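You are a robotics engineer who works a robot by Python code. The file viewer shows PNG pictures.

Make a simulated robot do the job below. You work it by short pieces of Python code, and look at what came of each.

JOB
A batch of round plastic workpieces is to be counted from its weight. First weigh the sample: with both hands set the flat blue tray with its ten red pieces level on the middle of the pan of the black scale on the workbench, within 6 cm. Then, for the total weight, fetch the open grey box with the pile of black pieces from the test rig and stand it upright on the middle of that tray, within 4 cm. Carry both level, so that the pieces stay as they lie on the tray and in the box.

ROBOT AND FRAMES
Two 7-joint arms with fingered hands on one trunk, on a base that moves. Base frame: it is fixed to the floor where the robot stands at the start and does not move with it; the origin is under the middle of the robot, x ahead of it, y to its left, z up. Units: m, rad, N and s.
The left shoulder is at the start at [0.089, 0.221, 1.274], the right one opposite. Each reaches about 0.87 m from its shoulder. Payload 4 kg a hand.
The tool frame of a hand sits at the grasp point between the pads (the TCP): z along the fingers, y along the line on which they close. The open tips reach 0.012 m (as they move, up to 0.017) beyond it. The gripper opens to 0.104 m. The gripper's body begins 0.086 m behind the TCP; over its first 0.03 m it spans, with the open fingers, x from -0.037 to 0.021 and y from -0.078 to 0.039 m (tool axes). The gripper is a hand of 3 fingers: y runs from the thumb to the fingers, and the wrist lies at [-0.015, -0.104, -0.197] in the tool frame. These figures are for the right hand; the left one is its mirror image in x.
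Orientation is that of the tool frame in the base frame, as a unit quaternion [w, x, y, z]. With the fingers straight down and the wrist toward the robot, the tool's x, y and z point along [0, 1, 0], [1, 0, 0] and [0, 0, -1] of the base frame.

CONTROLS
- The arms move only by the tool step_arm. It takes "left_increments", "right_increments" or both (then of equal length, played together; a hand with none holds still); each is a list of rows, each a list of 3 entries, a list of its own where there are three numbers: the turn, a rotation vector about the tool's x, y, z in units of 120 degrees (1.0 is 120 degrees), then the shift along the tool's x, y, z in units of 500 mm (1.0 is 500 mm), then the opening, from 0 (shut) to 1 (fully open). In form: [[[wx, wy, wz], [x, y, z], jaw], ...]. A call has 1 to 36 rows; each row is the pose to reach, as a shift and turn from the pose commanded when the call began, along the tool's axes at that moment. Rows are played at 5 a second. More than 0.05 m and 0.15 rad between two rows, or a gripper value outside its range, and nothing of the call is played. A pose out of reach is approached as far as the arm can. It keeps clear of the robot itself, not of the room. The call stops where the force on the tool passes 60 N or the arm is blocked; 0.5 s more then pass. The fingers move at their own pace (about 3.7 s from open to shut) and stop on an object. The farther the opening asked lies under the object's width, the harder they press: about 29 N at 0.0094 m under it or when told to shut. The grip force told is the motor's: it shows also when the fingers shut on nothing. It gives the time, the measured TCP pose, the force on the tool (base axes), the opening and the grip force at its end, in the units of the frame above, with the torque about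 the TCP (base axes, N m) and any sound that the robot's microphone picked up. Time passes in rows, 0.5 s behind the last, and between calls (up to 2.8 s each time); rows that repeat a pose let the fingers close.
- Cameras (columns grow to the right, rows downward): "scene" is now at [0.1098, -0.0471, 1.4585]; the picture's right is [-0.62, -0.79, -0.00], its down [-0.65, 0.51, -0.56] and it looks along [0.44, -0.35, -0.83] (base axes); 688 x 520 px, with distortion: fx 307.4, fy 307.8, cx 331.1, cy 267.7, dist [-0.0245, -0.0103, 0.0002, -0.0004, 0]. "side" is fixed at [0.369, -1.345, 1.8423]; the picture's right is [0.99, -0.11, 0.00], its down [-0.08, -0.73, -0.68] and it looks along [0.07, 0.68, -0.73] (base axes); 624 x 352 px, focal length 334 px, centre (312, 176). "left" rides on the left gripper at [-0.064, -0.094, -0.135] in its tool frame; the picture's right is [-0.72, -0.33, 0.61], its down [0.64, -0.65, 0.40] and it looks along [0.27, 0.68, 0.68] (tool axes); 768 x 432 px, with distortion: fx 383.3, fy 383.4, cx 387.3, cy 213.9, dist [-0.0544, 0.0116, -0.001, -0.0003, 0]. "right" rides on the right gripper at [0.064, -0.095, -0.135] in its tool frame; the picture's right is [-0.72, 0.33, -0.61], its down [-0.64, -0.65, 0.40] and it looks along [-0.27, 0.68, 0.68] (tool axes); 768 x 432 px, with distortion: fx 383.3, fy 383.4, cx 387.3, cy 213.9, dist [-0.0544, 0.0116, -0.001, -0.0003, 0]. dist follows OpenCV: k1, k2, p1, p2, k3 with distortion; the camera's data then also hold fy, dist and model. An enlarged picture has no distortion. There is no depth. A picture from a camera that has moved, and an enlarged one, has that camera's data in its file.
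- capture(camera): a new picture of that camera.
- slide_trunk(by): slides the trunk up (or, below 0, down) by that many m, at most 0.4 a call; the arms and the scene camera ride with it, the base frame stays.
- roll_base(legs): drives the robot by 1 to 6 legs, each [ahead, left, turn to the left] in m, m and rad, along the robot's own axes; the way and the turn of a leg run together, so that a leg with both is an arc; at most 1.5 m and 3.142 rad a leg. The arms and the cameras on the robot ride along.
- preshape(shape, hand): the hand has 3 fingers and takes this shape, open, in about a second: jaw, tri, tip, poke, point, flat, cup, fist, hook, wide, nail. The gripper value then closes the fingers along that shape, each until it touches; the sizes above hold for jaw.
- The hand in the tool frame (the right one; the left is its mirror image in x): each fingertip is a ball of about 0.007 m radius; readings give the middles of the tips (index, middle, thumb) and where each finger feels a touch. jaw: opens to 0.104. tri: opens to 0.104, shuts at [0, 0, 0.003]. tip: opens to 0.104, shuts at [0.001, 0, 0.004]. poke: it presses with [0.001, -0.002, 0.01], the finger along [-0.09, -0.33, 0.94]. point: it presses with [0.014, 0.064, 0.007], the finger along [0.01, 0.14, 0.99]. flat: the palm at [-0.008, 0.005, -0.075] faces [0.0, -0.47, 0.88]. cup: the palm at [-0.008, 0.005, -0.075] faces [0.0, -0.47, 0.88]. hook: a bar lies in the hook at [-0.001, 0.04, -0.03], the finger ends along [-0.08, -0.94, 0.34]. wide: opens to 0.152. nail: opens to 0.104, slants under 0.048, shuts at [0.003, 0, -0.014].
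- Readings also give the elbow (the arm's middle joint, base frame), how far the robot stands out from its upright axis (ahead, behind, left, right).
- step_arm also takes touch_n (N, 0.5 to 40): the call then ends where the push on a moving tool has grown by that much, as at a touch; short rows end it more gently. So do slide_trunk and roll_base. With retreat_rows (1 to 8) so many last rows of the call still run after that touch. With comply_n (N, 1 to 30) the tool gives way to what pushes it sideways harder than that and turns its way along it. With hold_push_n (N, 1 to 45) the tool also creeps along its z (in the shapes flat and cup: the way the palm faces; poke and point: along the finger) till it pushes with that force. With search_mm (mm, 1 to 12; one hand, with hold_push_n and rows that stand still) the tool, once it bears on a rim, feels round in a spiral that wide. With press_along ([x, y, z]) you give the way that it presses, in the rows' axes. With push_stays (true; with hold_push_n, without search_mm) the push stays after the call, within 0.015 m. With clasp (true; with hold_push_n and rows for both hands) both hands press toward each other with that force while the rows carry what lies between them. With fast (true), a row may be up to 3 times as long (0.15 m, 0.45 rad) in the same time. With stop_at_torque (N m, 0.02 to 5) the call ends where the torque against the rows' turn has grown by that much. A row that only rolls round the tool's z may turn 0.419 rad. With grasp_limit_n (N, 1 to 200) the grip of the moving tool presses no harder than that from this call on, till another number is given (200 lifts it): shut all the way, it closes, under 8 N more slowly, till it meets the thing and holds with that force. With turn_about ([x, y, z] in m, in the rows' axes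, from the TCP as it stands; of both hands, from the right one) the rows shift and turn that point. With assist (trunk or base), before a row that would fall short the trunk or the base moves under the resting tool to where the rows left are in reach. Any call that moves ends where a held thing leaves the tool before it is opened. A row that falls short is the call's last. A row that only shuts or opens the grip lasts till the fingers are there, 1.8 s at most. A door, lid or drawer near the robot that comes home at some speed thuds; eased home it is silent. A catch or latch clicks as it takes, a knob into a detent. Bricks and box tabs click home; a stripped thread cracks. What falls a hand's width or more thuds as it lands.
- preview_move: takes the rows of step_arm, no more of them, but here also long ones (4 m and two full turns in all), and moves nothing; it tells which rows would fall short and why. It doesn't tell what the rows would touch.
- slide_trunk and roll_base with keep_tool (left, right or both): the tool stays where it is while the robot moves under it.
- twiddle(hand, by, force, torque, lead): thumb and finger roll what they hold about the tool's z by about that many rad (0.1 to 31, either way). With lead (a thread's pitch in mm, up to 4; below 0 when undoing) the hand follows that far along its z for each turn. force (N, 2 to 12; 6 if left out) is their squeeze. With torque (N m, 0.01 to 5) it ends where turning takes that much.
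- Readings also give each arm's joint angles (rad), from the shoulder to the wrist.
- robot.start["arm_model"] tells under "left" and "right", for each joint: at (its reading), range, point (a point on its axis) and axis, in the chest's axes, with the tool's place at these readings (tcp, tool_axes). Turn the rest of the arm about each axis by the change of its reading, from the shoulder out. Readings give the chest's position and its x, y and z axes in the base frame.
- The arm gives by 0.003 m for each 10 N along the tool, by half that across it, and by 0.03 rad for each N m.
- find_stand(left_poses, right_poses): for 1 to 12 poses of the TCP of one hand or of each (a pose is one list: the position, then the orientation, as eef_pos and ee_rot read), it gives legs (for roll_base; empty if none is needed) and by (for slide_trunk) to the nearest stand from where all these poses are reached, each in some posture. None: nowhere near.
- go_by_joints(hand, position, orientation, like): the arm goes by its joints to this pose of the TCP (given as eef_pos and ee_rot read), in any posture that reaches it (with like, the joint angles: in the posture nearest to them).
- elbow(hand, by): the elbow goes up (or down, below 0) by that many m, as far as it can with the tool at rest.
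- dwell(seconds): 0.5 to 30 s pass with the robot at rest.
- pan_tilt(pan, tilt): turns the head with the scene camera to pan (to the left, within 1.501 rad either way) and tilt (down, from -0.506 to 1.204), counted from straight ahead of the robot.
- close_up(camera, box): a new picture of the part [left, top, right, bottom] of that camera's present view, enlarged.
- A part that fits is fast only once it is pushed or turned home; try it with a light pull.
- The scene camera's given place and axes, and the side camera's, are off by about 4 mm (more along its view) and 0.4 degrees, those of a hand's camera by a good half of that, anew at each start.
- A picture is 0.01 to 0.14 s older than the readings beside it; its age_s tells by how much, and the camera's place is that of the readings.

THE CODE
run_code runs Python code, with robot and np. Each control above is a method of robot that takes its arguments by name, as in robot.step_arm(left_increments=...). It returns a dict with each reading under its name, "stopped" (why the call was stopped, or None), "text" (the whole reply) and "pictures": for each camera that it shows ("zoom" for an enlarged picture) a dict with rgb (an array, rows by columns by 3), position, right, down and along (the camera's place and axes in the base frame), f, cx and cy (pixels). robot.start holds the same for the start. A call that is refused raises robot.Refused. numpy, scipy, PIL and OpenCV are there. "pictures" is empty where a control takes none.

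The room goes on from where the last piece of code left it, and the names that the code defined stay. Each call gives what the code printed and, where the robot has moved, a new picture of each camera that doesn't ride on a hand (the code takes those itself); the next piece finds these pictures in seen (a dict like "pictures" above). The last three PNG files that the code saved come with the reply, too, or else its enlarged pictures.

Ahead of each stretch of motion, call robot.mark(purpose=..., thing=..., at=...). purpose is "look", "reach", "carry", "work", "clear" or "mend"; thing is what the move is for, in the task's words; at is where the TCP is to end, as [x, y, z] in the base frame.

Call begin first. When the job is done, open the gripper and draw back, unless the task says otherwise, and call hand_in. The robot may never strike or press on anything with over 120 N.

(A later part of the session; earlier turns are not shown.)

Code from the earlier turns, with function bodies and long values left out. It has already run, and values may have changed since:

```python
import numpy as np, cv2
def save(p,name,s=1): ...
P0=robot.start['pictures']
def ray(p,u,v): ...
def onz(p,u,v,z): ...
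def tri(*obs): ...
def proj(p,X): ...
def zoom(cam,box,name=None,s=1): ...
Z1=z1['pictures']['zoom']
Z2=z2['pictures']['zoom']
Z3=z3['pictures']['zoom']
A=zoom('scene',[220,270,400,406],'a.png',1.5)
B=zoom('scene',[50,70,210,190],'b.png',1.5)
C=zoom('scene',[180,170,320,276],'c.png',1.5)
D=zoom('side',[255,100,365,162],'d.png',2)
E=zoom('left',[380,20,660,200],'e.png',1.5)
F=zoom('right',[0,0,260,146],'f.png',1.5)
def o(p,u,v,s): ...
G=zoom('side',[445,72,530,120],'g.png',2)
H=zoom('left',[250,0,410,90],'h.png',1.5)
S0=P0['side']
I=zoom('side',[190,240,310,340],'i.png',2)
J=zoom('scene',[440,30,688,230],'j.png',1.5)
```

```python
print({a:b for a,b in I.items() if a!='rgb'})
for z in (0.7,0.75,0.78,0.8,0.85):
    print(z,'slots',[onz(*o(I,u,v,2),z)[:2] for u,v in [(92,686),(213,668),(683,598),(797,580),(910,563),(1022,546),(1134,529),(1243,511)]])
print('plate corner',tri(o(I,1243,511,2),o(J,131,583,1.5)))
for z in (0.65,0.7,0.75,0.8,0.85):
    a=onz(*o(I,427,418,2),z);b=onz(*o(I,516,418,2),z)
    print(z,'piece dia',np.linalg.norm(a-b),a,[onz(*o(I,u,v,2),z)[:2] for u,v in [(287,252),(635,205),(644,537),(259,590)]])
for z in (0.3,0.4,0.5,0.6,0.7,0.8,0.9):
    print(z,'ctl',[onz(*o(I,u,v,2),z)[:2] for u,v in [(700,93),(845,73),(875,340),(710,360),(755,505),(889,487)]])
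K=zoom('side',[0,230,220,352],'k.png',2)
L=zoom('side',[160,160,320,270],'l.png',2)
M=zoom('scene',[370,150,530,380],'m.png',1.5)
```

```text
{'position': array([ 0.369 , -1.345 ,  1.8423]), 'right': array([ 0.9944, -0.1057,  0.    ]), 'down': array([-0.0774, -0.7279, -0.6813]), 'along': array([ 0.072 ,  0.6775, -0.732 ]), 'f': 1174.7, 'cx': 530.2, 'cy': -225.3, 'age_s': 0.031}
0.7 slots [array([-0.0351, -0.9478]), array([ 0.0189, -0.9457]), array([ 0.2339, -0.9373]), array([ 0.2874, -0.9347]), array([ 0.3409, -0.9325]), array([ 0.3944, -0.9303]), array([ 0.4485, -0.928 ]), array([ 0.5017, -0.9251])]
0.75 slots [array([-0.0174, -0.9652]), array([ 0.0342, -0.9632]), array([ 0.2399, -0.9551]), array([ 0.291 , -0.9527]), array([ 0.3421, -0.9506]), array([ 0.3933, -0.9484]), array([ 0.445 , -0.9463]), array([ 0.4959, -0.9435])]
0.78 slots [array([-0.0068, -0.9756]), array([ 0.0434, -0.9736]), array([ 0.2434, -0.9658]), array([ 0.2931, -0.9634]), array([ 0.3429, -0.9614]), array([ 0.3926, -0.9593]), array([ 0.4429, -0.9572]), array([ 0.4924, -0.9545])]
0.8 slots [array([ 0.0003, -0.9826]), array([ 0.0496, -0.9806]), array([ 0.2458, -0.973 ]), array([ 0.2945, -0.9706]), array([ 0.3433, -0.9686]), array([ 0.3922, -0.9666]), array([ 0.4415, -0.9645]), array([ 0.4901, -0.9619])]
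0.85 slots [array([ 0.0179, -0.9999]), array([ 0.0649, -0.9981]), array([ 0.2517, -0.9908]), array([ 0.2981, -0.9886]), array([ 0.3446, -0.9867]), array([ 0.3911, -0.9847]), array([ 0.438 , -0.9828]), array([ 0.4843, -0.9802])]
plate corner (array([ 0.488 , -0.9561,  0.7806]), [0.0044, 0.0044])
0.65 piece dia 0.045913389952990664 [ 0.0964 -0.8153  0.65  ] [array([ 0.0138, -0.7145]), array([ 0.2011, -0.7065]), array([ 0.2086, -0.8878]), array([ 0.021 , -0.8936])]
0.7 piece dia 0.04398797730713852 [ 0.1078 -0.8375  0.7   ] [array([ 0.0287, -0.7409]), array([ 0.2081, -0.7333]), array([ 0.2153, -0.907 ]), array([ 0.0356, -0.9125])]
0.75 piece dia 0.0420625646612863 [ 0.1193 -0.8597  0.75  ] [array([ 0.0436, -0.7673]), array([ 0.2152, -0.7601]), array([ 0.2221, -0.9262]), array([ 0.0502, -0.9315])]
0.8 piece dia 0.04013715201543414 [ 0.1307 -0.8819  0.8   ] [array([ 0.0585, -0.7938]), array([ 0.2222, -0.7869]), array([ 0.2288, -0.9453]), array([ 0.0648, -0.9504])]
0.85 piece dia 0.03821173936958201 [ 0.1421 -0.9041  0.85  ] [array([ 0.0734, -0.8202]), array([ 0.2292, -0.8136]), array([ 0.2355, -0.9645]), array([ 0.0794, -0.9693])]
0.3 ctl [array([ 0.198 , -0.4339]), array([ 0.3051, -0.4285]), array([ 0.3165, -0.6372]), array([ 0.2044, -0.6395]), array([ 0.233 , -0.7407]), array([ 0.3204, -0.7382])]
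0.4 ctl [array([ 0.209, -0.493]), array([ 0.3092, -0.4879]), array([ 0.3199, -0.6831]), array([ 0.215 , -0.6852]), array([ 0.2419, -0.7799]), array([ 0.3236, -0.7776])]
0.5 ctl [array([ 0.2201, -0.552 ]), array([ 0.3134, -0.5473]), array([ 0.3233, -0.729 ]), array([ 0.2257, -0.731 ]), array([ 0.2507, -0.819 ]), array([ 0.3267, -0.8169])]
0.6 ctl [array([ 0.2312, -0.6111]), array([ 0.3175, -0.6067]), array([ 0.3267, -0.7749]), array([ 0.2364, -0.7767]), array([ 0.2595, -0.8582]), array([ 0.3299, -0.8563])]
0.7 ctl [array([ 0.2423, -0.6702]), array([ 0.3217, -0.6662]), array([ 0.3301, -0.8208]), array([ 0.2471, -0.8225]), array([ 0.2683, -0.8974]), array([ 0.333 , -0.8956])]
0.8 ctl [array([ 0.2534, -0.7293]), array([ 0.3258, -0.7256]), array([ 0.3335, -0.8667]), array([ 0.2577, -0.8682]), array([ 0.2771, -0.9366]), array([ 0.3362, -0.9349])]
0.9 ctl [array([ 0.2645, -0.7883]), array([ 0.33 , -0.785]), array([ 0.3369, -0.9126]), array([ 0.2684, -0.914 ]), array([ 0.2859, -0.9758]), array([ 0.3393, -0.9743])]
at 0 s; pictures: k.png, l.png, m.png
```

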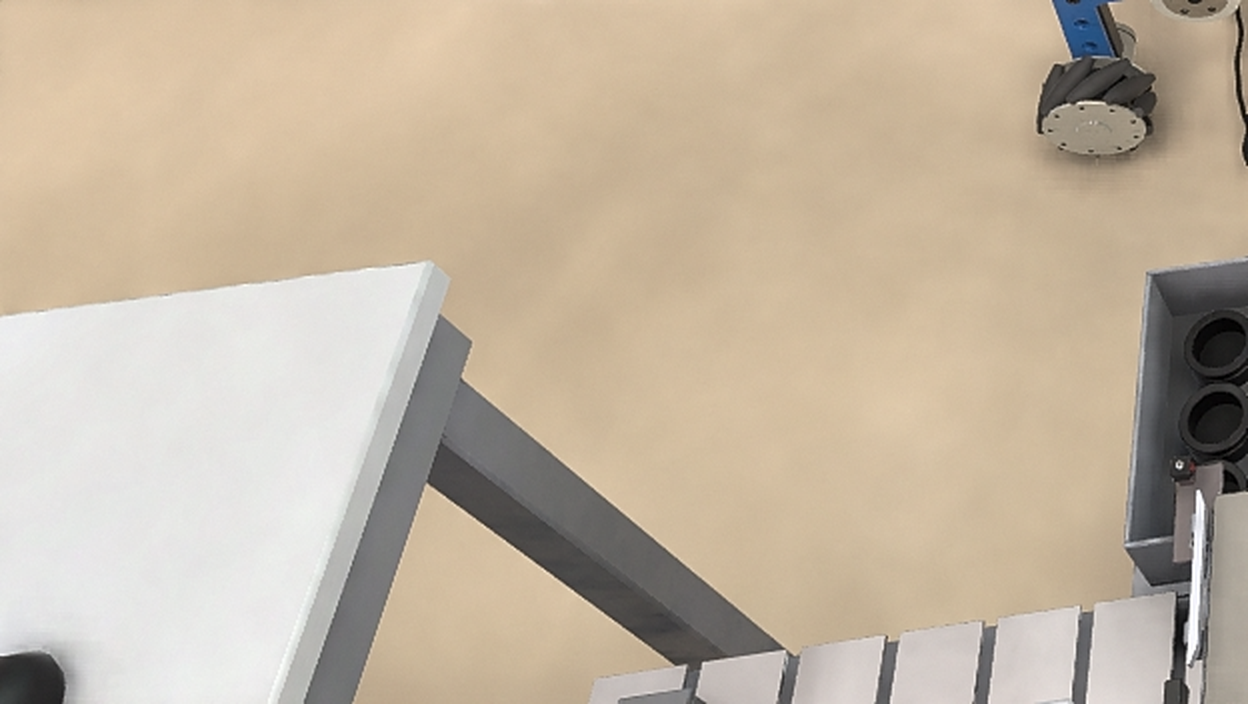

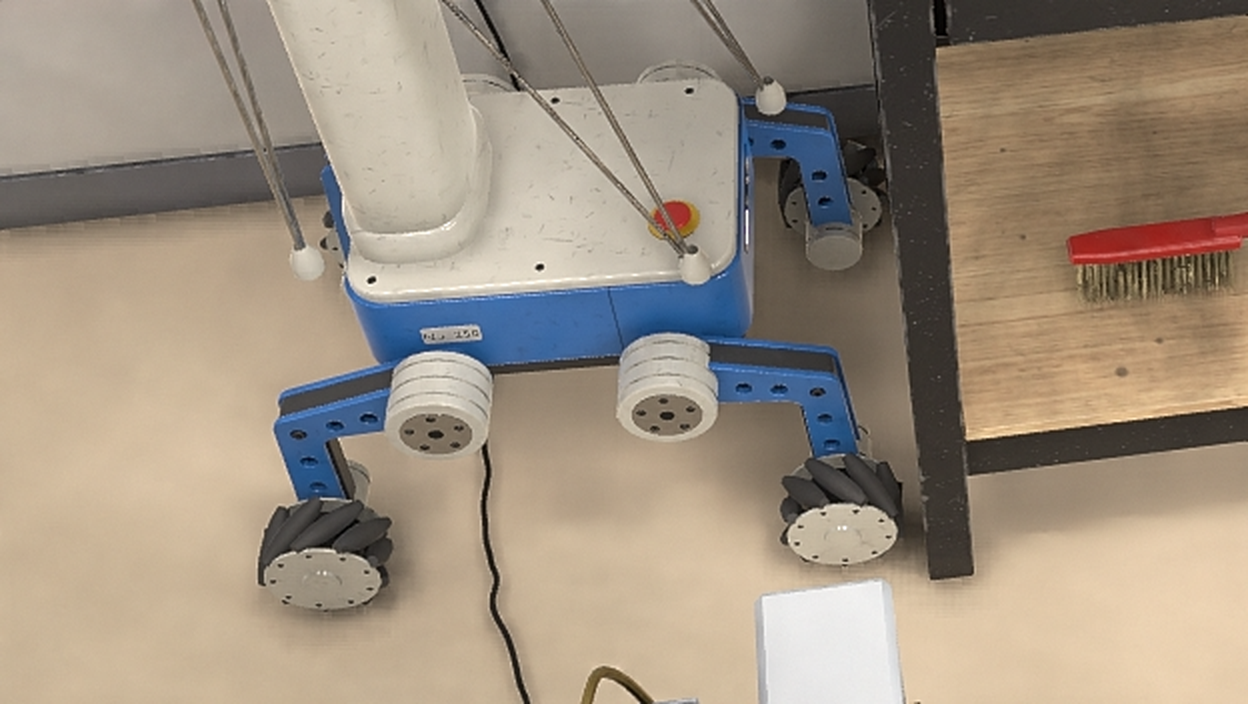

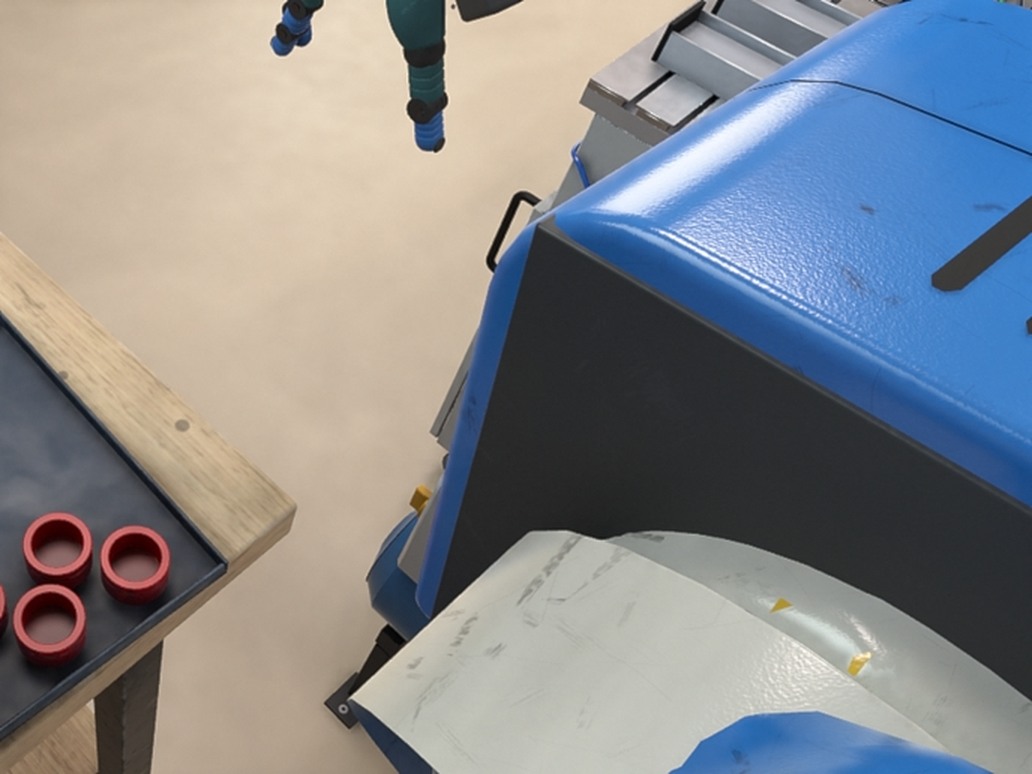

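```python
print('yellow',tri(o(I,903,236,2),o(M,417,497,1.5)))
print('tank end',tri(o(I,950,440,2),o(M,370,585,1.5)))
print('foot',onz(*o(M,350,729,1.5),0),onz(*o(M,324,703,1.5),0))
print('bench leg',onz(*o(L,930,580,2),0),onz(*o(L,974,575,2),0), onz(*o(A,645,752,1.5),0),onz(*o(A,688,718,1.5),0))
print('wheel',onz(*o(L,322,579,2),0.055),onz(*o(L,842,534,2),0.055),onz(*o(L,833,208,2),0.055))
print('wall',onz(*o(L,0,230,2),0),onz(*o(L,320,195,2),0))
for z in (0.72,0.75,0.8): print('table',z,[onz(*o(K,u,v,2),z) for u,v in [(430,261),(0,317),(272,703)]])
print('plate left',onz(*o(K,593,680,2),0.78))
SC=P0['scene']
print('room',[onz(SC,u,v,0) for u,v in [(456,31),(253,110),(500,48),(585,81)]])
print('rig far',onz(*o(J,741,142,1.5),0.78))
```

```text
yellow (array([ 0.3374, -0.645 ,  0.4588]), [0.0058, 0.0058])
tank end (array([ 0.3516, -0.6628,  0.1757]), [0.0104, 0.0104])
foot [ 0.2368 -0.5673  0.    ] [ 0.2861 -0.5645  0.    ]
bench leg [ 0.3323 -0.2561  0.    ] [ 0.3754 -0.2552  0.    ] [ 0.317  -0.2175  0.    ] [ 0.3156 -0.2597  0.    ]
wheel [-0.2389 -0.2267  0.055 ] [ 0.252  -0.2296  0.055 ] [0.254  0.1823 0.055 ]
wall [-0.6753  0.2954  0.    ] [-0.327  0.31   0.   ]
table 0.72 [array([-0.4197, -0.6958,  0.72  ]), array([-0.672 , -0.7066,  0.72  ]), array([-0.4087, -0.9563,  0.72  ])]
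table 0.75 [array([-0.3986, -0.7131,  0.75  ]), array([-0.6442, -0.7237,  0.75  ]), array([-0.3879, -0.9666,  0.75  ])]
table 0.8 [array([-0.3635, -0.7421,  0.8   ]), array([-0.5978, -0.7521,  0.8   ]), array([-0.3532, -0.984 ,  0.8   ])]
plate left [-0.2063 -0.9831  0.78  ]
room [array([ 2.7728, -4.1541,  0.    ]), array([ 2.658, -1.158,  0.   ]), array([ 2.1263, -4.1631,  0.    ]), array([ 1.1093, -4.2246,  0.    ])]
rig far [ 0.5628 -2.688   0.78  ]
at 0 s; pictures: none, as the robot has not moved
```

```python
from scipy.optimize import least_squares
from scipy.spatial.transform import Rotation as Rot, Slerp
for p,n in [(A,'scene'),(B,'scene'),(C,'scene'),(J,'scene'),(M,'scene'),(SC,'scene'),(D,'side'),(G,'side'),(I,'side'),(K,'side'),(L,'side'),(Z1,'side'),(Z2,'side'),(Z3,'side'),(S0,'side'),(E,'left'),(H,'left'),(P0['left'],'left'),(F,'right'),(P0['right'],'right')]: p['cam']=n
cams=['scene','side','left','right']
def corr(p,c):
    R=np.stack([p['right'],p['down'],p['along']],1)
    q=dict(p); q['position']=np.array(p['position'])+R@c[3:]
    R2=R@Rot.from_rotvec(c[:3]).as_matrix()
    q['right'],q['down'],q['along']=R2.T
    return q
pts={
'ff':('rim',[o(D,1155,381,2),o(E,666,93,1.5),o(F,985,14,1.5),o(C,594,240,1.5)]),
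'fb':('rim',[o(D,1065,63,2),o(E,144,568,1.5)]),
'nf':('rim',[o(D,103,446,2),o(A,828,272,1.5)]),
'nb':('rim',[o(A,303,660,1.5)]),
'ffb':('bench',[o(D,1153,409,2),o(F,972,58,1.5)]),
'k1':('bench',[o(D,1059,443,2),o(E,815,130,1.5),o(F,916,160,1.5)]),
'k2':('bench',[o(D,572,458,2),o(F,33,517,1.5),o(C,992,666,1.5)]),
'k3':('bench',[o(D,1235,83,2),o(E,99,466,1.5)]),
'k4':('bench',[o(G,458,638,2),o(B,659,356,1.5)]),
'cap':(None,[o(Z1,572,222,1),o(E,346,61,1.5),o(C,301,90,1.5)]),
'd1':('pan',[o(G,768,301,2),o(B,281,285,1.5),o(H,284,84,1.5)]),
'd2':('pan',[o(G,835,296,2),o(B,269,268,1.5),o(H,272,68,1.5)]),
'd3':('pan',[o(G,930,398,2),o(B,379,233,1.5)]),
'd4':('pan',[o(G,862,404,2),o(B,392,248,1.5)]),
'T':(None,[o(G,764,254,2),o(B,227,289,1.5),o(H,230,127,1.5)]),
'logo':('pan',[o(G,378,429,2),o(B,473,376,1.5),o(H,476,88,1.5)]),
'p1':('pc',[o(D,1057,289,2),o(E,590,222,1.5)]),
'p2':('pc',[o(D,958,245,2),o(E,570,357,1.5),o(C,487,432,1.5)]),
'p5':('pc',[o(D,1010,104,2),o(E,264,515,1.5)]),
'p6':('pc',[o(D,184,340,2),o(A,668,262,1.5)]),
'plate':(None,[o(I,1243,511,2),o(J,131,583,1.5)]),
}
def BA(pts):
    names=list(pts); groups=sorted({g for g,_ in pts.values() if g})
    X0=[tri(*pts[n][1])[0] if len(pts[n][1])>1 else onz(*pts[n][1][0],0.913) for n in names]
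    def un(x): return {c:x[6*i:6*i+6] for i,c in enumerate(cams)},dict(zip(groups,x[24:24+len(groups)])),dict(zip(names,x[24+len(groups):].reshape(-1,3)))
    def res(x):
        cc,gz,X=un(x); r=[]
        for c in cams:
            k=1 if c in('scene','side') else 0.6
            r+=list(cc[c][:3]/(0.006*k))+list(cc[c][3:]/(np.array([0.004,0.004,0.007])*k))
        for n in names:
            g,obs=pts[n]
            if g: r.append((X[n][2]-gz[g])/0.0003)
            for p,u,v in obs:
                r+=list((proj(corr(p,cc[p['cam']]),X[n])[0]-[u,v])/p['f']/0.001)
        return np.array(r)
    s=least_squares(res,np.r_[np.zeros(24),[0.91]*len(groups),np.ravel(X0)])
    print('cost',s.cost,len(s.fun))
    return un(s.x)
CC,GZ,XX=BA(pts)
print(CC,GZ)
for n in XX: print(n,XX[n])
def cz(p): return corr(p,CC[p['cam']])
def zat(p,u,v,xy):
    o_,d=ray(p,u,v); t=(np.array(xy)-o_[:2])@d[:2]/(d[:2]@d[:2]); return o_+t*d
a=onz(*o(cz(E),667,101,1.5),GZ['rim']); print('inner top',a,'inner bottom',zat(*o(cz(E),673,127,1.5),a[:2]))
a=onz(*o(cz(D),700,88,2),GZ['rim']); print('inner top',a,'inner bottom',zat(*o(cz(D),700,109,2),a[:2]))
```

```text
cost 5.896676297335208 144
{'scene': array([ 0.0026, -0.0035,  0.0006, -0.0004, -0.003 ,  0.0018]), 'side': array([ 0.0017, -0.0044, -0.0054, -0.0011, -0.0001, -0.0002]), 'left': array([ 0.0003,  0.0007,  0.0014, -0.0012,  0.0003, -0.0008]), 'right': array([-0.0019, -0.0004, -0.0009, -0.0006,  0.0012,  0.0019])} {'bench': np.float64(0.9050519345509388), 'pan': np.float64(0.9232149203950024), 'pc': np.float64(0.9298082725234558), 'rim': np.float64(0.9180119192927394)}
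ff [ 0.67   -0.2565  0.918 ]
fb [ 0.6714 -0.0489  0.918 ]
nf [ 0.2728 -0.2539  0.918 ]
nb [ 0.2748 -0.0469  0.918 ]
ffb [ 0.6709 -0.2569  0.9051]
k1 [ 0.6314 -0.272   0.905 ]
k2 [ 0.448  -0.2632  0.905 ]
k3 [ 0.745 -0.051  0.905]
k4 [ 1.2493 -0.1665  0.9051]
cap [ 0.8127 -0.2152  0.9103]
d1 [ 1.4158 -0.0213  0.9232]
d2 [ 1.4395 -0.0204  0.9232]
d3 [ 1.4416 -0.0802  0.9232]
d4 [ 1.4184 -0.0812  0.9232]
T [1.4258 0.0037 0.925 ]
logo [ 1.255  -0.0781  0.9232]
p1 [ 0.6387 -0.2125  0.9298]
p2 [ 0.6051 -0.1822  0.9298]
p5 [ 0.6394 -0.0925  0.9298]
p6 [ 0.3048 -0.2099  0.9298]
plate [ 0.4888 -0.9531  0.7841]
inner top [ 0.6669 -0.2546  0.918 ] inner bottom [ 0.6674 -0.2533  0.9083]
inner top [ 0.5186 -0.052   0.918 ] inner bottom [ 0.5187 -0.052   0.9075]
at 0 s; pictures: none, as the robot has not moved
```

```python
st=robot.start
def Rq(q): return Rot.from_quat([q[1],q[2],q[3],q[0]])
def qR(R):
    q=R.as_quat(); return [float(q[3]),float(q[0]),float(q[1]),float(q[2])]
def pose(h,s=None):
    s=s or st; return np.array(s[h+'_eef_pos']),Rq(s[h+'_ee_rot'])
def Ryz(y,z):
    z=np.array(z,float);z/=np.linalg.norm(z);y=np.array(y,float);y-=z*(y@z);y/=np.linalg.norm(y)
    return Rot.from_matrix(np.stack([np.cross(y,z),y,z],1))
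def torows(h,path,ref=None):
    p0,R0=ref or pose(h)
    return [[((R0.inv()*R).as_rotvec()/np.radians(120)).tolist(),(R0.inv().apply(np.array(p)-p0)/0.5).tolist(),float(np.clip(j,0,1))] for p,R,j in path]
def ease(t): return 0.5-0.5*np.cos(np.pi*t)
def line(a,b,j0,j1,n,e=ease):
    (p0,R0),(p1,R1)=a,b; w=(R0.inv()*R1).as_rotvec(); out=[]
    for i in range(1,n+1):
        s=e(i/n); out.append((np.array(p0)+(np.array(p1)-np.array(p0))*s,R0*Rot.from_rotvec(w*s),j0+(j1-j0)*s))
    return out
AM=robot.start['arm_model']
def fk(h,q):
    m=AM[h]; R=np.eye(3); t=np.zeros(3); P=[]
    for i in range(7):
        a=np.array(m['axis'][i]);a/=np.linalg.norm(a);p=np.array(m['point'][i]); P.append(R@p+t)
        Ri=Rot.from_rotvec(a*(q[i]-m['at'][i])).as_matrix()
        t=R@(p-Ri@p)+t; R=R@Ri
    return R@np.array(m['tcp'])+t, R@np.array(m['tool_axes']).T, np.array(P)
def ik(h,p,R,q0,w=0.01):
    lo,hi=np.array(AM[h]['range']).T
    def r(q):
        a,b,_=fk(h,q); return np.r_[(a-p),0.3*Rot.from_matrix(b@R.as_matrix().T).as_rotvec(),w*(q-q0)]
    s=least_squares(r,np.clip(q0,lo+1e-3,hi-1e-3),bounds=(lo,hi))
    return s.x,np.linalg.norm(s.fun[:6])
RL=Ryz([0,-1,0],[0,0,-1]); RR=Ryz([0,1,0],[0,0,-1])
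for by in (0,-0.15):
  ch=np.array(st['chest position'])+[0,by,0]
  for h,pt,R in (('left',[0.472,-0.049,0.92],RL),('right',[0.472,-0.254,0.92],RR)):
    q=np.array(st[h+'_joint angles']); a=pose(h); a=(a[0]+[0,by,0],a[1])
    for k,(p,Rr,_) in enumerate(line(a,(pt,R),1,1,12)):
        q,e=ik(h,p-ch,Rr,q)
        if k%3==2: print(by,h,q.round(2),round(e,4),fk(h,q)[2][3]+ch)
r=robot.preview_move(left_increments=torows('left',line(pose('left'),([0.472,-0.049,0.92],RL),1,.3,20)),right_increments=torows('right',line(pose('right'),([0.472,-0.254,0.92],RR),1,.3,20)))
print(r['text'])
N=zoom('side',[220,0,400,100],'n.png',2)
```

```text
0 left [ 1.16  0.48 -1.07  2.16  0.69 -1.79  1.41] 0.0001 [0.3873 0.2856 1.1722]
0 left [ 1.06  0.66 -1.13  2.11  0.79 -1.25  0.83] 0.0002 [0.3638 0.3464 1.1628]
0 left [ 1.04  0.7  -1.21  1.88  1.21 -0.9  -0.  ] 0.0003 [0.3571 0.3584 1.1604]
0 left [ 1.03  0.66 -1.21  1.74  1.43 -0.9  -0.42] 0.0001 [0.3583 0.3478 1.1511]
0 right [-0.31  2.43 -0.45  2.09  0.87  0.17  1.2 ] 0.0001 [ 0.1373 -0.4485  1.481 ]
0 right [-0.79  2.47 -0.    1.95  0.68  0.39  1.02] 0.0003 [ 0.2029 -0.4448  1.4471]
0 right [-1.15  2.57  0.42  1.79  0.28  0.55  1.04] 0.0125 [ 0.2576 -0.4301  1.4036]
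0 right [-1.15  2.57  0.5   1.83  0.1   0.57  1.04] 0.0471 [ 0.2586 -0.4284  1.4047]
-0.15 left [ 1.13  0.55 -1.05  2.21  0.7  -1.78  1.39] 0.0001 [0.3812 0.158  1.1712]
-0.15 left [ 0.96  0.89 -1.06  2.23  0.86 -1.17  0.73] 0.0003 [0.3245 0.2662 1.173 ]
-0.15 left [ 0.88  1.03 -1.09  2.    1.42 -0.85 -0.3 ] 0.0004 [0.2911 0.3037 1.1793]
-0.15 left [ 0.84  1.02 -1.07  1.87  1.65 -0.93 -0.76] 0.0001 [0.2877 0.3022 1.1683]
-0.15 right [-0.28  2.41 -0.42  2.15  0.89  0.09  1.19] 0.0001 [ 0.1327 -0.6015  1.4793]
-0.15 right [-0.83  2.48  0.19  2.09  0.77  0.17  1.01] 0.0003 [ 0.2123 -0.5897  1.4452]
-0.15 right [-1.15  2.57  0.67  2.02 -0.06  0.26  1.5 ] 0.0472 [ 0.2604 -0.5746  1.4076]
-0.15 right [-1.15  2.57  0.74  2.06 -0.2   0.32  1.5 ] 0.0982 [ 0.261  -0.5731  1.409 ]
right hand would fall short: row 15, 16, 17, 18, 19, 20 (row 15: joint 1, 2 at its end (1 is at the shoulder); short by 0.009 m and 0.052 rad; another posture of the arm reaches the last pose; with assist the robot looks for a place from which the rows are in reach)
left fingertips at the last pose, as now bent (base frame): [[0.464, -0.106, 0.919], [0.481, -0.107, 0.918], [0.47, 0.011, 0.92]]
right fingertips at the last pose, as now bent (base frame): [[0.465, -0.196, 0.918], [0.482, -0.195, 0.917], [0.472, -0.313, 0.919]]
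at 0 s; pictures: scene, side, n.png
```

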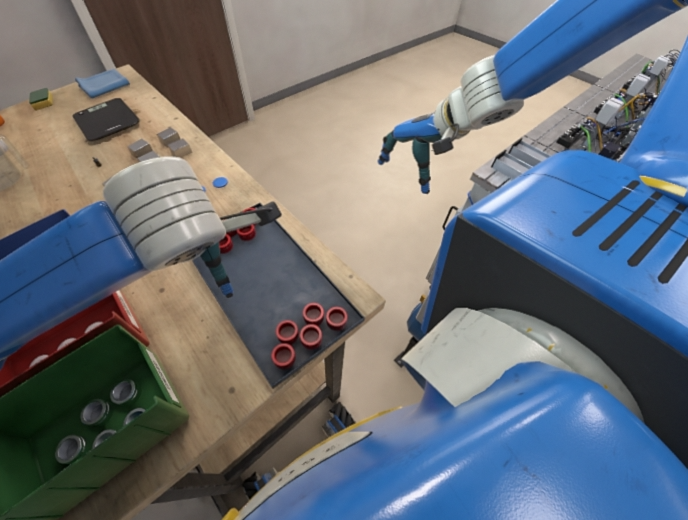

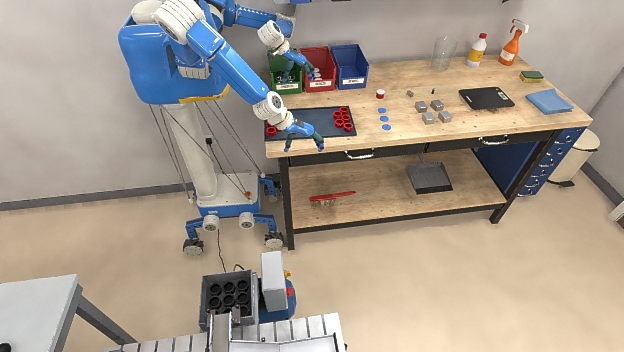

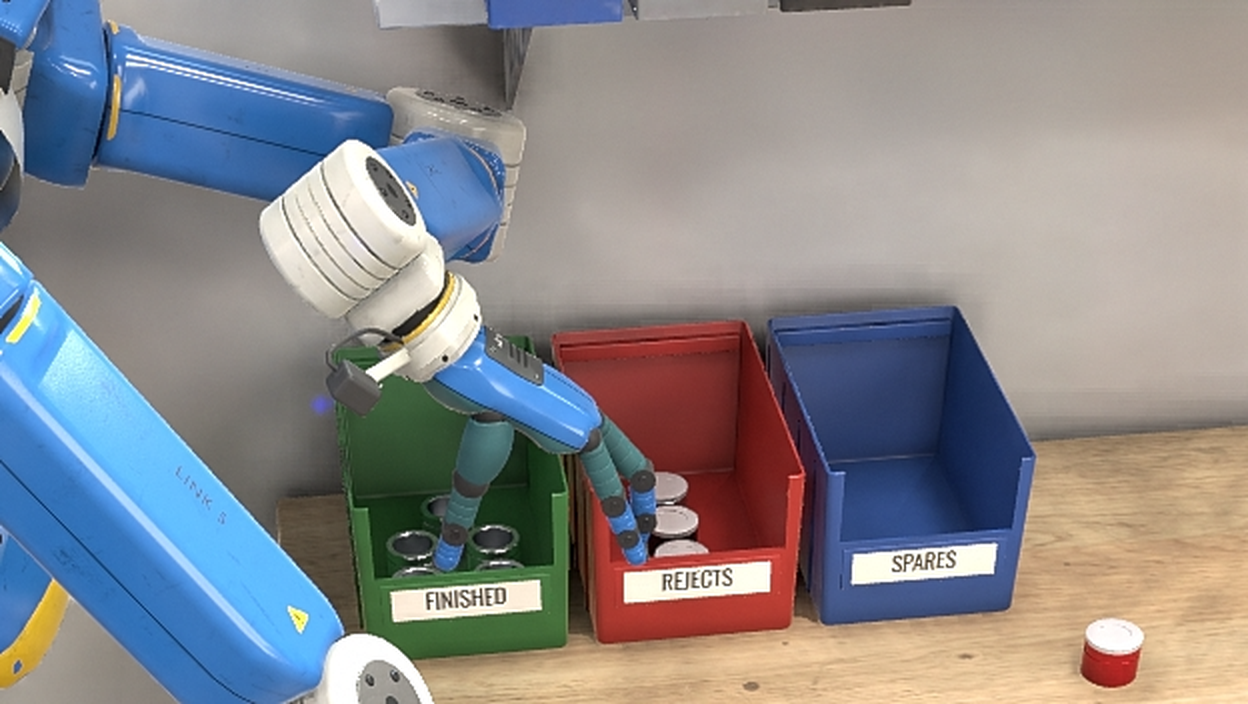

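```python
N['cam']='side'; Nc=cz(N)
def ony(p,u,v,y):
    o_,d=ray(p,u,v); return o_+d*(y-o_[1])/d[1]
print('bench back',onz(*o(Nc,279,498,2),0.905),onz(*o(Nc,1240,426,2),0.905))
print('bracket',ony(*o(Nc,508,108,2),0.34),ony(*o(Nc,505,30,2),0.34), [ony(*o(Nc,378,27,2),y) for y in (0.1,0.15,0.2,0.3)])
print('bin',onz(*o(cz(N),822,624,2),0.905),ony(*o(Nc,836,473,2),0.097),onz(*o(Nc,769,319,2),1.03))
def circle(h,p,R):
    out=[];rng=np.random.default_rng(0); lo,hi=np.array(AM[h]['range']).T
    for k in range(60):
        q,e=ik(h,p,R,rng.uniform(lo,hi),w=0.001)
        if e<1e-3: out.append((q,fk(h,q)[2][3],min((q-lo).min(),(hi-q).min())))
    return sorted(out,key=lambda a:a[1][2])
for dz in (0,0.12):
  ch=np.array(st['chest position'])+[0,-0.15,dz]
  print('dz',dz)
  for q,e,m in circle('left',np.array([0.472,-0.049,0.92])-ch,RL):
    if q[5]<0: print(q.round(2),e+ch,round(m,2))
```

```text
bench back [0.2514 0.324  0.905 ] [1.0313 0.3614 0.905 ]
bracket [0.4432 0.34   1.1867] [0.4433 0.34   1.2386] [array([0.3582, 0.1   , 1.3288]), array([0.3579, 0.15  , 1.3111]), array([0.3575, 0.2   , 1.2933]), array([0.3569, 0.3   , 1.2577])]
bin [0.6472 0.1064 0.905 ] [0.648  0.097  1.0302] [0.6335 0.3279 1.03  ]
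dz 0
[ 0.32  0.1  -0.03  1.84  0.83 -1.93 -1.08] [0.2056 0.0987 0.9684] 0.08
[ 0.35  0.32 -0.19  1.84  1.03 -1.76 -0.95] [0.214  0.1596 0.9838] 0.25
[ 0.36  0.39 -0.25  1.84  1.09 -1.69 -0.91] [0.2181 0.1796 0.9928] 0.32
[ 0.41  0.54 -0.37  1.84  1.21 -1.55 -0.85] [0.2283 0.2171 1.0166] 0.46
[ 0.45  0.63 -0.47  1.85  1.29 -1.45 -0.82] [0.2368 0.2403 1.0372] 0.56
[ 0.46  0.65 -0.48  1.85  1.3  -1.43 -0.81] [0.2384 0.244  1.041 ] 0.58
[ 0.5   0.72 -0.56  1.85  1.36 -1.35 -0.79] [0.2453 0.2587 1.0585] 0.65
[ 0.82  1.   -1.04  1.86  1.64 -0.95 -0.76] [0.2855 0.3015 1.1626] 0.65
[ 0.94  1.05 -1.21  1.87  1.72 -0.84 -0.77] [0.2976 0.3032 1.1942] 0.64
[ 1.36  1.08 -1.75  1.87  2.07 -0.53 -0.94] [0.3311 0.2827 1.2822] 0.64
[ 1.84  0.84 -2.42  1.86 -2.86 -0.32 -2.03] [0.3692 0.1932 1.3824] 0.0
[ 1.84  0.84 -2.42  1.86 -2.86 -0.32 -2.03] [0.3692 0.1932 1.3825] 0.0
[ 1.84  0.84 -2.42  1.86 -2.86 -0.32 -2.03] [0.3692 0.1932 1.3825] 0.0
[ 1.84  0.84 -2.42  1.86 -2.86 -0.32 -2.03] [0.3692 0.1932 1.3825] 0.0
[ 1.84  0.84 -2.42  1.86 -2.86 -0.32 -2.03] [0.3692 0.1932 1.3825] 0.0
[ 1.92  0.75 -2.55  1.85 -2.48 -0.37 -2.35] [0.3752 0.1618 1.399 ] 0.02
[ 1.93  0.73 -2.57  1.85 -2.43 -0.38 -2.38] [0.3758 0.1576 1.4008] 0.0
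[ 1.93  0.73 -2.57  1.85 -2.43 -0.38 -2.38] [0.3758 0.1576 1.4008] 0.0
dz 0.12
[ 0.21  0.04 -0.03  1.59  0.7  -1.7  -1.36] [0.1699 0.0833 1.0744] 0.31
[ 0.24  0.24 -0.22  1.59  0.91 -1.55 -1.22] [0.179  0.1406 1.0844] 0.46
[ 0.24  0.28 -0.25  1.6   0.94 -1.52 -1.2 ] [0.1812 0.1492 1.0872] 0.48
[ 0.33  0.5  -0.5   1.6   1.16 -1.31 -1.08] [0.2044 0.2081 1.1187] 0.69
[ 0.33  0.51 -0.51  1.6   1.17 -1.3  -1.07] [0.2057 0.2104 1.1206] 0.7
[ 0.37  0.57 -0.58  1.6   1.22 -1.24 -1.05] [0.2138 0.2237 1.1321] 0.77
[ 0.68  0.84 -1.11  1.62  1.56 -0.84 -0.96] [0.2741 0.2727 1.2204] 0.9
[ 1.08  0.91 -1.69  1.62  2.   -0.48 -1.09] [0.3337 0.2623 1.3093] 0.87
[ 1.5   0.73 -2.31  1.61 -2.86 -0.27 -2.18] [0.3885 0.1893 1.3922] 0.0
[ 1.5   0.73 -2.31  1.61 -2.86 -0.27 -2.18] [0.3885 0.1893 1.3922] 0.0
[ 1.5   0.73 -2.31  1.61 -2.86 -0.27 -2.18] [0.3885 0.1893 1.3922] 0.0
[ 1.5   0.73 -2.31  1.61 -2.86 -0.27 -2.18] [0.3885 0.1893 1.3922] 0.0
[ 1.57  0.65 -2.44  1.61 -2.46 -0.32 -2.5 ] [0.3976 0.1635 1.4063] 0.13
[ 1.62  0.59 -2.53  1.6  -2.24 -0.38 -2.66] [0.4028 0.1431 1.4147] 0.04
[ 1.64  0.56 -2.57  1.6  -2.16 -0.41 -2.71] [0.4047 0.1342 1.4176] 0.0
at 0 s; pictures: none, as the robot has not moved
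```

```python
sh=np.array([-0.11,-0.155,0.12])
ch=np.array(st['chest position'])+sh
QL=np.array([0.55,0.45,-0.55,1.5,1.2,-1.3,-1.0])
for z in (0.92,1.0):
    q,e=ik('left',np.array([0.472,-0.049,z])-ch,RL,QL); print(q.round(2),e,fk('left',q)[2][3]+ch)
QL=q
for qq,e,m in circle('right',np.array([0.472,-0.254,1.0])-ch,RR): print(qq.round(2),e+ch,round(m,2))
def simj(h,q0,q1,ch,n=10):
    for s in np.linspace(0,1,n+1):
        p,R,P=fk(h,np.array(q0)+(np.array(q1)-q0)*s); print(round(s,1),'tcp',(p+ch).round(3),'z',R[:,2].round(2),'elbow',(P[3]+ch).round(3),'wrist',(P[5]+ch).round(3))
simj('left',st['left_joint angles'],QL,ch)
```

```text
[ 0.65  0.41 -0.52  1.08  1.28 -1.29 -1.29] 0.0005590921280547465 [0.1858 0.1592 1.162 ]
[ 0.67  0.49 -0.49  1.29  1.3  -1.4  -1.12] 0.00026017175524046247 [0.1918 0.1814 1.1786]
[ 0.6   0.04  0.12  1.28  0.68 -1.77 -1.35] [ 0.1725 -0.3753  1.1342] 0.24
[ 0.6   0.05  0.11  1.28 -2.45  1.77  1.8 ] [ 0.1726 -0.3762  1.1342] 0.24
[ 0.6   0.21 -0.12  1.28  0.93 -1.64 -1.23] [ 0.1772 -0.4225  1.1419] 0.36
[ 0.66 -0.16  0.41  1.28 -2.78  1.87  1.61] [ 0.1732 -0.3182  1.142 ] 0.08
[ 0.6   0.23 -0.14  1.28  0.96 -1.63 -1.22] [ 0.178  -0.4277  1.1435] 0.38
[ 0.63  0.35 -0.3   1.28 -2.02  1.53  1.98] [ 0.184  -0.457   1.1567] 0.48
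[ 0.63  0.36 -0.31  1.28 -2.01  1.52  1.99] [ 0.1845 -0.4592  1.1579] 0.49
[ 0.63  0.36 -0.32  1.28  1.14 -1.51 -1.15] [ 0.185  -0.4607  1.1589] 0.49
[ 0.64  0.37 -0.33  1.28 -1.99  1.5   1.99] [ 0.1855 -0.4629  1.1602] 0.5
[ 0.64  0.39 -0.35  1.28 -1.97  1.49  2.  ] [ 0.1865 -0.4663  1.1624] 0.52
[ 0.64  0.4  -0.37  1.28  1.18 -1.48 -1.14] [ 0.1872 -0.4688  1.1641] 0.53
[ 0.67  0.46 -0.46  1.29 -1.87  1.42  2.03] [ 0.1919 -0.4834  1.1753] 0.59
[ 0.87 -0.4   0.95  1.3  -0.16 -1.91 -1.86] [ 0.187  -0.2442  1.1867] 0.0
[ 0.72  0.55 -0.61  1.29  1.4  -1.32 -1.09] [ 0.2    -0.5026  1.1952] 0.69
[ 0.82  0.66 -0.84  1.29  1.6  -1.16 -1.08] [ 0.2137 -0.5241  1.2298] 0.84
[ 0.94  0.74 -1.07  1.3   1.79 -1.02 -1.1 ] [ 0.2275 -0.5352  1.2654] 0.98
[ 0.97  0.76 -1.14  1.3  -1.3   0.99  2.03] [ 0.2311 -0.5365  1.2746] 0.97
[ 1.01  0.77 -1.2   1.3  -1.25  0.95  2.02] [ 0.2348 -0.5374  1.2844] 0.98
[ 1.19  0.81 -1.51  1.3   2.17 -0.8  -1.22] [ 0.252  -0.5331  1.3294] 0.69
[ 1.57 -0.4   2.19  1.3   2.15  1.59  0.8 ] [ 0.2409 -0.1999  1.3294] 0.0
[ 1.57 -0.4   2.19  1.3   2.15  1.59  0.8 ] [ 0.2409 -0.1999  1.3294] 0.0
[ 1.57 -0.4   2.19  1.3  -0.99 -1.59 -2.35] [ 0.2409 -0.1999  1.3294] 0.0
[ 1.29  0.81 -1.68  1.3  -0.78  0.73  1.83] [ 0.2612 -0.5249  1.3539] 0.88
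[ 1.39  0.79 -1.86  1.3  -0.57  0.66  1.71] [ 0.2701 -0.5123  1.3775] 0.7
[ 1.74 -0.25  2.57  1.29  1.89  1.4   0.71] [ 0.2621 -0.2205  1.3805] 0.0
[ 1.74 -0.25  2.57  1.29  1.88  1.4   0.71] [ 0.2621 -0.2205  1.3805] 0.0
[ 1.74 -0.25  2.57  1.29 -1.26 -1.4  -2.44] [ 0.2621 -0.2205  1.3806] 0.0
[ 1.49  0.75 -2.03  1.3  -0.32  0.62  1.56] [ 0.2779 -0.4961  1.3986] 0.53
[ 1.56  0.71 -2.18  1.3  -0.1   0.6   1.42] [ 0.2837 -0.4796  1.4146] 0.39
[ 1.64  0.65 -2.34  1.29  0.17  0.61  1.24] [ 0.2894 -0.4572  1.4306] 0.23
[ 1.67  0.62 -2.4   1.29 -2.86 -0.62 -1.96] [ 0.2913 -0.4478  1.4359] 0.0
[ 1.67  0.62 -2.4   1.29 -2.86 -0.62 -1.96] [ 0.2913 -0.4478  1.4359] 0.0
[ 1.67  0.62 -2.4   1.29 -2.86 -0.62 -1.96] [ 0.2913 -0.4478  1.4359] 0.0
[ 1.67  0.62 -2.4   1.29 -2.86 -0.62 -1.96] [ 0.2913 -0.4478  1.4359] 0.0
[ 1.67  0.62 -2.4   1.29 -2.86 -0.62 -1.96] [ 0.2913 -0.4478  1.4359] 0.0
[ 1.7   0.58 -2.48  1.29 -2.72 -0.64 -2.05] [ 0.2935 -0.4339  1.4424] 0.09
[ 1.74  0.53 -2.57  1.29 -2.57 -0.66 -2.14] [ 0.2953 -0.4185  1.448 ] 0.0
[ 1.74  0.53 -2.57  1.29  0.57  0.66  1.  ] [ 0.2953 -0.4184  1.448 ] 0.0
[ 1.74  0.53 -2.57  1.29  0.57  0.66  1.  ] [ 0.2953 -0.4184  1.448 ] 0.0
0.0 tcp [ 0.325 -0.218  1.2  ] z [ 0. -0. -1.] elbow [0.285 0.098 1.299] wrist [ 0.22  -0.202  1.397]
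0.1 tcp [ 0.337 -0.208  1.184] z [-0.1   0.1  -0.99] elbow [0.279 0.106 1.285] wrist [ 0.257 -0.196  1.393]
0.2 tcp [ 0.35  -0.196  1.169] z [-0.18  0.18 -0.97] elbow [0.273 0.115 1.271] wrist [ 0.295 -0.185  1.385]
0.3 tcp [ 0.363 -0.183  1.153] z [-0.23  0.24 -0.94] elbow [0.265 0.123 1.258] wrist [ 0.331 -0.169  1.374]
0.4 tcp [ 0.378 -0.169  1.136] z [-0.26  0.27 -0.93] elbow [0.257 0.132 1.245] wrist [ 0.365 -0.149  1.359]
0.5 tcp [ 0.394 -0.153  1.118] z [-0.26  0.28 -0.92] elbow [0.248 0.141 1.233] wrist [ 0.397 -0.123  1.34 ]
0.6 tcp [ 0.41  -0.135  1.098] z [-0.24  0.27 -0.93] elbow [0.238 0.149 1.221] wrist [ 0.425 -0.094  1.317]
0.7 tcp [ 0.426 -0.117  1.076] z [-0.21  0.23 -0.95] elbow [0.228 0.157 1.21 ] wrist [ 0.449 -0.061  1.291]
0.8 tcp [ 0.442 -0.096  1.052] z [-0.15  0.16 -0.97] elbow [0.216 0.165 1.199] wrist [ 0.468 -0.025  1.262]
0.9 tcp [ 0.458 -0.074  1.027] z [-0.09  0.08 -0.99] elbow [0.204 0.174 1.188] wrist [0.48  0.014 1.231]
1.0 tcp [ 0.472 -0.049  1.   ] z [ 0.  0. -1.] elbow [0.192 0.181 1.179] wrist [0.487 0.055 1.197]
at 0 s; pictures: none, as the robot has not moved
```

```python
sh=np.array([-0.10,-0.155,0.08])
ch=np.array(st['chest position'])+sh
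QL,e=ik('left',np.array([0.472,-0.049,1.0])-ch,RL,np.array([0.72,0.53,-0.5,1.45,1.3,-1.45,-1.0])); print(QL,e,fk('left',QL)[2][3]+ch)
for q0 in (QL,QL+[0,0,0,0,-np.pi,-2*QL[5],np.pi]):
    QR,e=ik('right',np.array([0.472,-0.254,1.0])-ch,RR,q0); print(QR,e)
    simj('right',st['right_joint angles'],QR,ch)
```

```text
[ 0.6837  0.5421 -0.4773  1.4138  1.3364 -1.452  -1.0165] 3.3232163611564126e-05 [0.2023 0.1957 1.1476]
[ 0.6887  0.5288 -0.484   1.4111  1.3296 -1.4453 -1.0075] 8.342300351766598e-06
0.0 tcp [ 0.323 -0.628  1.133] z [ 0. -0. -1.] elbow [ 0.017 -0.593  1.577] wrist [ 0.218 -0.643  1.33 ]
0.1 tcp [ 0.352 -0.652  1.124] z [ 0.08 -0.08 -0.99] elbow [ 0.001 -0.634  1.535] wrist [ 0.233 -0.655  1.313]
0.2 tcp [ 0.378 -0.667  1.108] z [ 0.12 -0.15 -0.98] elbow [-0.006 -0.666  1.485] wrist [ 0.252 -0.66   1.293]
0.3 tcp [ 0.4   -0.67   1.085] z [ 0.12 -0.19 -0.97] elbow [-0.002 -0.688  1.429] wrist [ 0.276 -0.659  1.271]
0.4 tcp [ 0.421 -0.656  1.058] z [ 0.09 -0.21 -0.97] elbow [ 0.011 -0.698  1.372] wrist [ 0.304 -0.648  1.248]
0.5 tcp [ 0.441 -0.625  1.03 ] z [ 0.05 -0.21 -0.98] elbow [ 0.034 -0.695  1.316] wrist [ 0.335 -0.627  1.227]
0.6 tcp [ 0.46  -0.576  1.005] z [ 0.01 -0.19 -0.98] elbow [ 0.064 -0.679  1.264] wrist [ 0.37  -0.596  1.208]
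0.7 tcp [ 0.475 -0.51   0.987] z [-0.01 -0.17 -0.99] elbow [ 0.099 -0.65   1.22 ] wrist [ 0.405 -0.553  1.195]
0.8 tcp [ 0.484 -0.432  0.979] z [-0.02 -0.13 -0.99] elbow [ 0.137 -0.61   1.185] wrist [ 0.438 -0.499  1.188]
0.9 tcp [ 0.484 -0.345  0.984] z [-0.02 -0.08 -1.  ] elbow [ 0.173 -0.56   1.161] wrist [ 0.467 -0.433  1.188]
1.0 tcp [ 0.472 -0.254  1.   ] z [ 0.  0. -1.] elbow [ 0.204 -0.502  1.148] wrist [ 0.487 -0.358  1.197]
[ 0.6886  0.5286 -0.4842  1.4112 -1.812   1.4451  2.1343] 8.455285655897844e-06
0.0 tcp [ 0.323 -0.628  1.133] z [ 0. -0. -1.] elbow [ 0.017 -0.593  1.577] wrist [ 0.218 -0.643  1.33 ]
0.1 tcp [ 0.357 -0.591  1.138] z [ 0.14  0.14 -0.98] elbow [ 0.001 -0.634  1.535] wrist [ 0.233 -0.655  1.313]
0.2 tcp [ 0.378 -0.553  1.142] z [ 0.21  0.28 -0.94] elbow [-0.006 -0.666  1.485] wrist [ 0.252 -0.66   1.293]
0.3 tcp [ 0.389 -0.517  1.14 ] z [ 0.23  0.39 -0.89] elbow [-0.002 -0.688  1.429] wrist [ 0.276 -0.659  1.271]
0.4 tcp [ 0.396 -0.482  1.129] z [ 0.21  0.45 -0.87] elbow [ 0.011 -0.698  1.372] wrist [ 0.304 -0.648  1.248]
0.5 tcp [ 0.402 -0.449  1.11 ] z [ 0.16  0.48 -0.86] elbow [ 0.034 -0.695  1.316] wrist [ 0.335 -0.627  1.227]
0.6 tcp [ 0.411 -0.415  1.084] z [ 0.11  0.46 -0.88] elbow [ 0.064 -0.679  1.264] wrist [ 0.37  -0.596  1.208]
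0.7 tcp [ 0.424 -0.379  1.056] z [ 0.07  0.39 -0.92] elbow [ 0.099 -0.65   1.22 ] wrist [ 0.405 -0.553  1.195]
0.8 tcp [ 0.441 -0.341  1.03 ] z [ 0.03  0.29 -0.96] elbow [ 0.137 -0.61   1.185] wrist [ 0.438 -0.499  1.188]
0.9 tcp [ 0.458 -0.299  1.01 ] z [ 0.01  0.16 -0.99] elbow [ 0.173 -0.56   1.161] wrist [ 0.467 -0.433  1.188]
1.0 tcp [ 0.472 -0.254  1.   ] z [ 0.  0. -1.] elbow [ 0.204 -0.502  1.148] wrist [ 0.487 -0.358  1.197]
at 0 s; pictures: none, as the robot has not moved
```

```python
QR,e=ik('right',np.array([0.472,-0.254,1.0])-ch,RR,QL)
def upd(r,full=False):
    global st
    st=r
    if full: print(r['text'])
    else:
        print('t',r['time'],'stopped:',r['stopped'],'base',r.get('robot x, y, heading'),'out',r.get('stands out'),'chest',r.get('chest position'))
        for h in ('left','right'):
            print(' ',h,r[h+'_eef_pos'],r[h+'_ee_rot'],'F',r[h+'_ft_force'],'T',r[h+'_torque'],'gap',r[h+'_finger_gap'],r[h+'_gripper_force'],'elbow',r[h+'_elbow'])
        for l in r['text'].splitlines():
            if any(w in l.lower() for w in ('sound','touch','heard','mean','short')): print('  *',l)
    return r
robot.mark(purpose='reach',thing='flat blue tray',at=[0.472,-0.049,1.0])
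r=upd(robot.roll_base(legs=[[-0.10,-0.155,0]]))
if not r['stopped']:
    r=upd(robot.slide_trunk(by=0.08))
if not r['stopped']:
    r=upd(robot.go_by_joints(hand='left',position=[0.472,-0.049,1.0],orientation=qR(RL),like=QL.tolist()))
if not r['stopped']:
    robot.mark(purpose='reach',thing='flat blue tray',at=[0.472,-0.254,1.0])
    r=upd(robot.go_by_joints(hand='right',position=[0.472,-0.254,1.0],orientation=qR(RR),like=QR.tolist()),True)
def cap(c,name=None,s=1):
    p=robot.capture(camera=c)['pictures'][c]; p['cam']=c
    if name: save(p,name,s)
    return p
def zoom(cam,box,name=None,s=1):
    p=robot.close_up(camera=cam,box=[int(b) for b in box])['pictures']['zoom']; p['cam']=cam
    if name: save(p,name,s)
    return p
L1=cap('left','l1.png',1.5);R1=cap('right','r1.png',1.5)
```

```text
t 2.2 stopped: None base [-0.098, -0.1574, -0.002] out [0.514, 0.325, 0.32, 0.54] chest [-0.0973, -0.1594, 1.2612]
  left [0.3375, -0.2208, 1.0786] [-0.002, 0.707, 0.708, 0.0] F [-0.5, -0.9, -0.5] T [-0.02, 0.03, -0.01] gap 0.1038 0.0 elbow [0.2956, 0.0976, 1.1818]
  right [0.3245, -0.6317, 1.0488] [-0.003, 0.708, 0.707, 0.0] F [1.4, -0.6, 0.1] T [0.01, -0.01, 0.04] gap 0.1036 0.1 elbow [0.0217, -0.5956, 1.4941]
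t 3.8 stopped: None base [-0.0979, -0.1569, -0.002] out [0.514, 0.325, 0.322, 0.539] chest [-0.0978, -0.1582, 1.3411]
  left [0.3379, -0.2196, 1.1562] [-0.001, 0.706, 0.708, -0.001] F [0.3, 0.6, 0.6] T [-0.03, 0.0, 0.02] gap 0.1038 0.0 elbow [0.2965, 0.0982, 1.2597]
  right [0.324, -0.6306, 1.128] [-0.003, 0.708, 0.707, -0.001] F [0.8, -0.1, -0.2] T [-0.01, 0.01, 0.01] gap 0.1036 0.1 elbow [0.0165, -0.594, 1.5809]
t 7.9 stopped: None base [-0.0979, -0.1569, -0.002] out [0.639, 0.325, 0.432, 0.538] chest [-0.0973, -0.1561, 1.3403]
  left [0.4724, -0.0487, 1.0004] [0.001, 1.0, -0.001, -0.001] F [-0.6, 0.4, -0.3] T [0.01, -0.01, 0.01] gap 0.1038 0.1 elbow [0.2027, 0.1999, 1.1479]
  right [0.3247, -0.6302, 1.1294] [-0.003, 0.708, 0.707, -0.001] F [0.2, -0.4, -0.6] T [-0.03, 0.0, 0.01] gap 0.1036 0.1 elbow [0.0165, -0.594, 1.5809]
time: 12.5
left_eef_pos: [0.472, -0.0476, 0.9998]
left_ee_rot: [0.002, 1.0, -0.001, -0.002]
left_ft_force: [-0.2, 0.0, -1.2]
left_torque: [-0.01, 0.0, -0.01]
left_finger_gap: 0.1038
left_gripper_force: 0.1
left_shape: jaw
left_fingertips: [[-0.0058, 0.0578, 0.0036], [0.0113, 0.0589, 0.0045], [-0.0003, -0.0593, 0.0022]]
left_joint angles: [0.679, 0.55, -0.475, 1.431, 1.34, -1.456, -1.009]
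left_elbow: [0.2027, 0.1999, 1.1479]
right_eef_pos: [0.4716, -0.2545, 0.9987]
right_ee_rot: [-0.001, 0.0, 1.0, -0.001]
right_ft_force: [0.6, 0.4, 0.4]
right_torque: [-0.03, -0.02, -0.01]
right_finger_gap: 0.1036
right_gripper_force: 0.0
right_shape: jaw
right_fingertips: [[0.0054, 0.0582, 0.0027], [-0.011, 0.0594, 0.0037], [-0.0002, -0.0588, 0.0026]]
right_joint angles: [0.684, 0.538, -0.483, 1.435, 1.328, -1.447, -0.995]
right_elbow: [0.2027, -0.5043, 1.1457]
trunk travel left (down, up): [-0.756, 0.184]
robot x, y, heading: [-0.0979, -0.1569, -0.002]
stands out: [0.639, 0.325, 0.434, 0.43]
chest position: [-0.095, -0.1553, 1.3395]
chest axes: [[1.0, 0.0001, -0.003], [-0.0001, 1.0, -0.0001], [0.003, 0.0001, 1.0]]
head pan, tilt: [-0.665, 0.972]
at 13 s; pictures: scene, side, l1.png, r1.png
```

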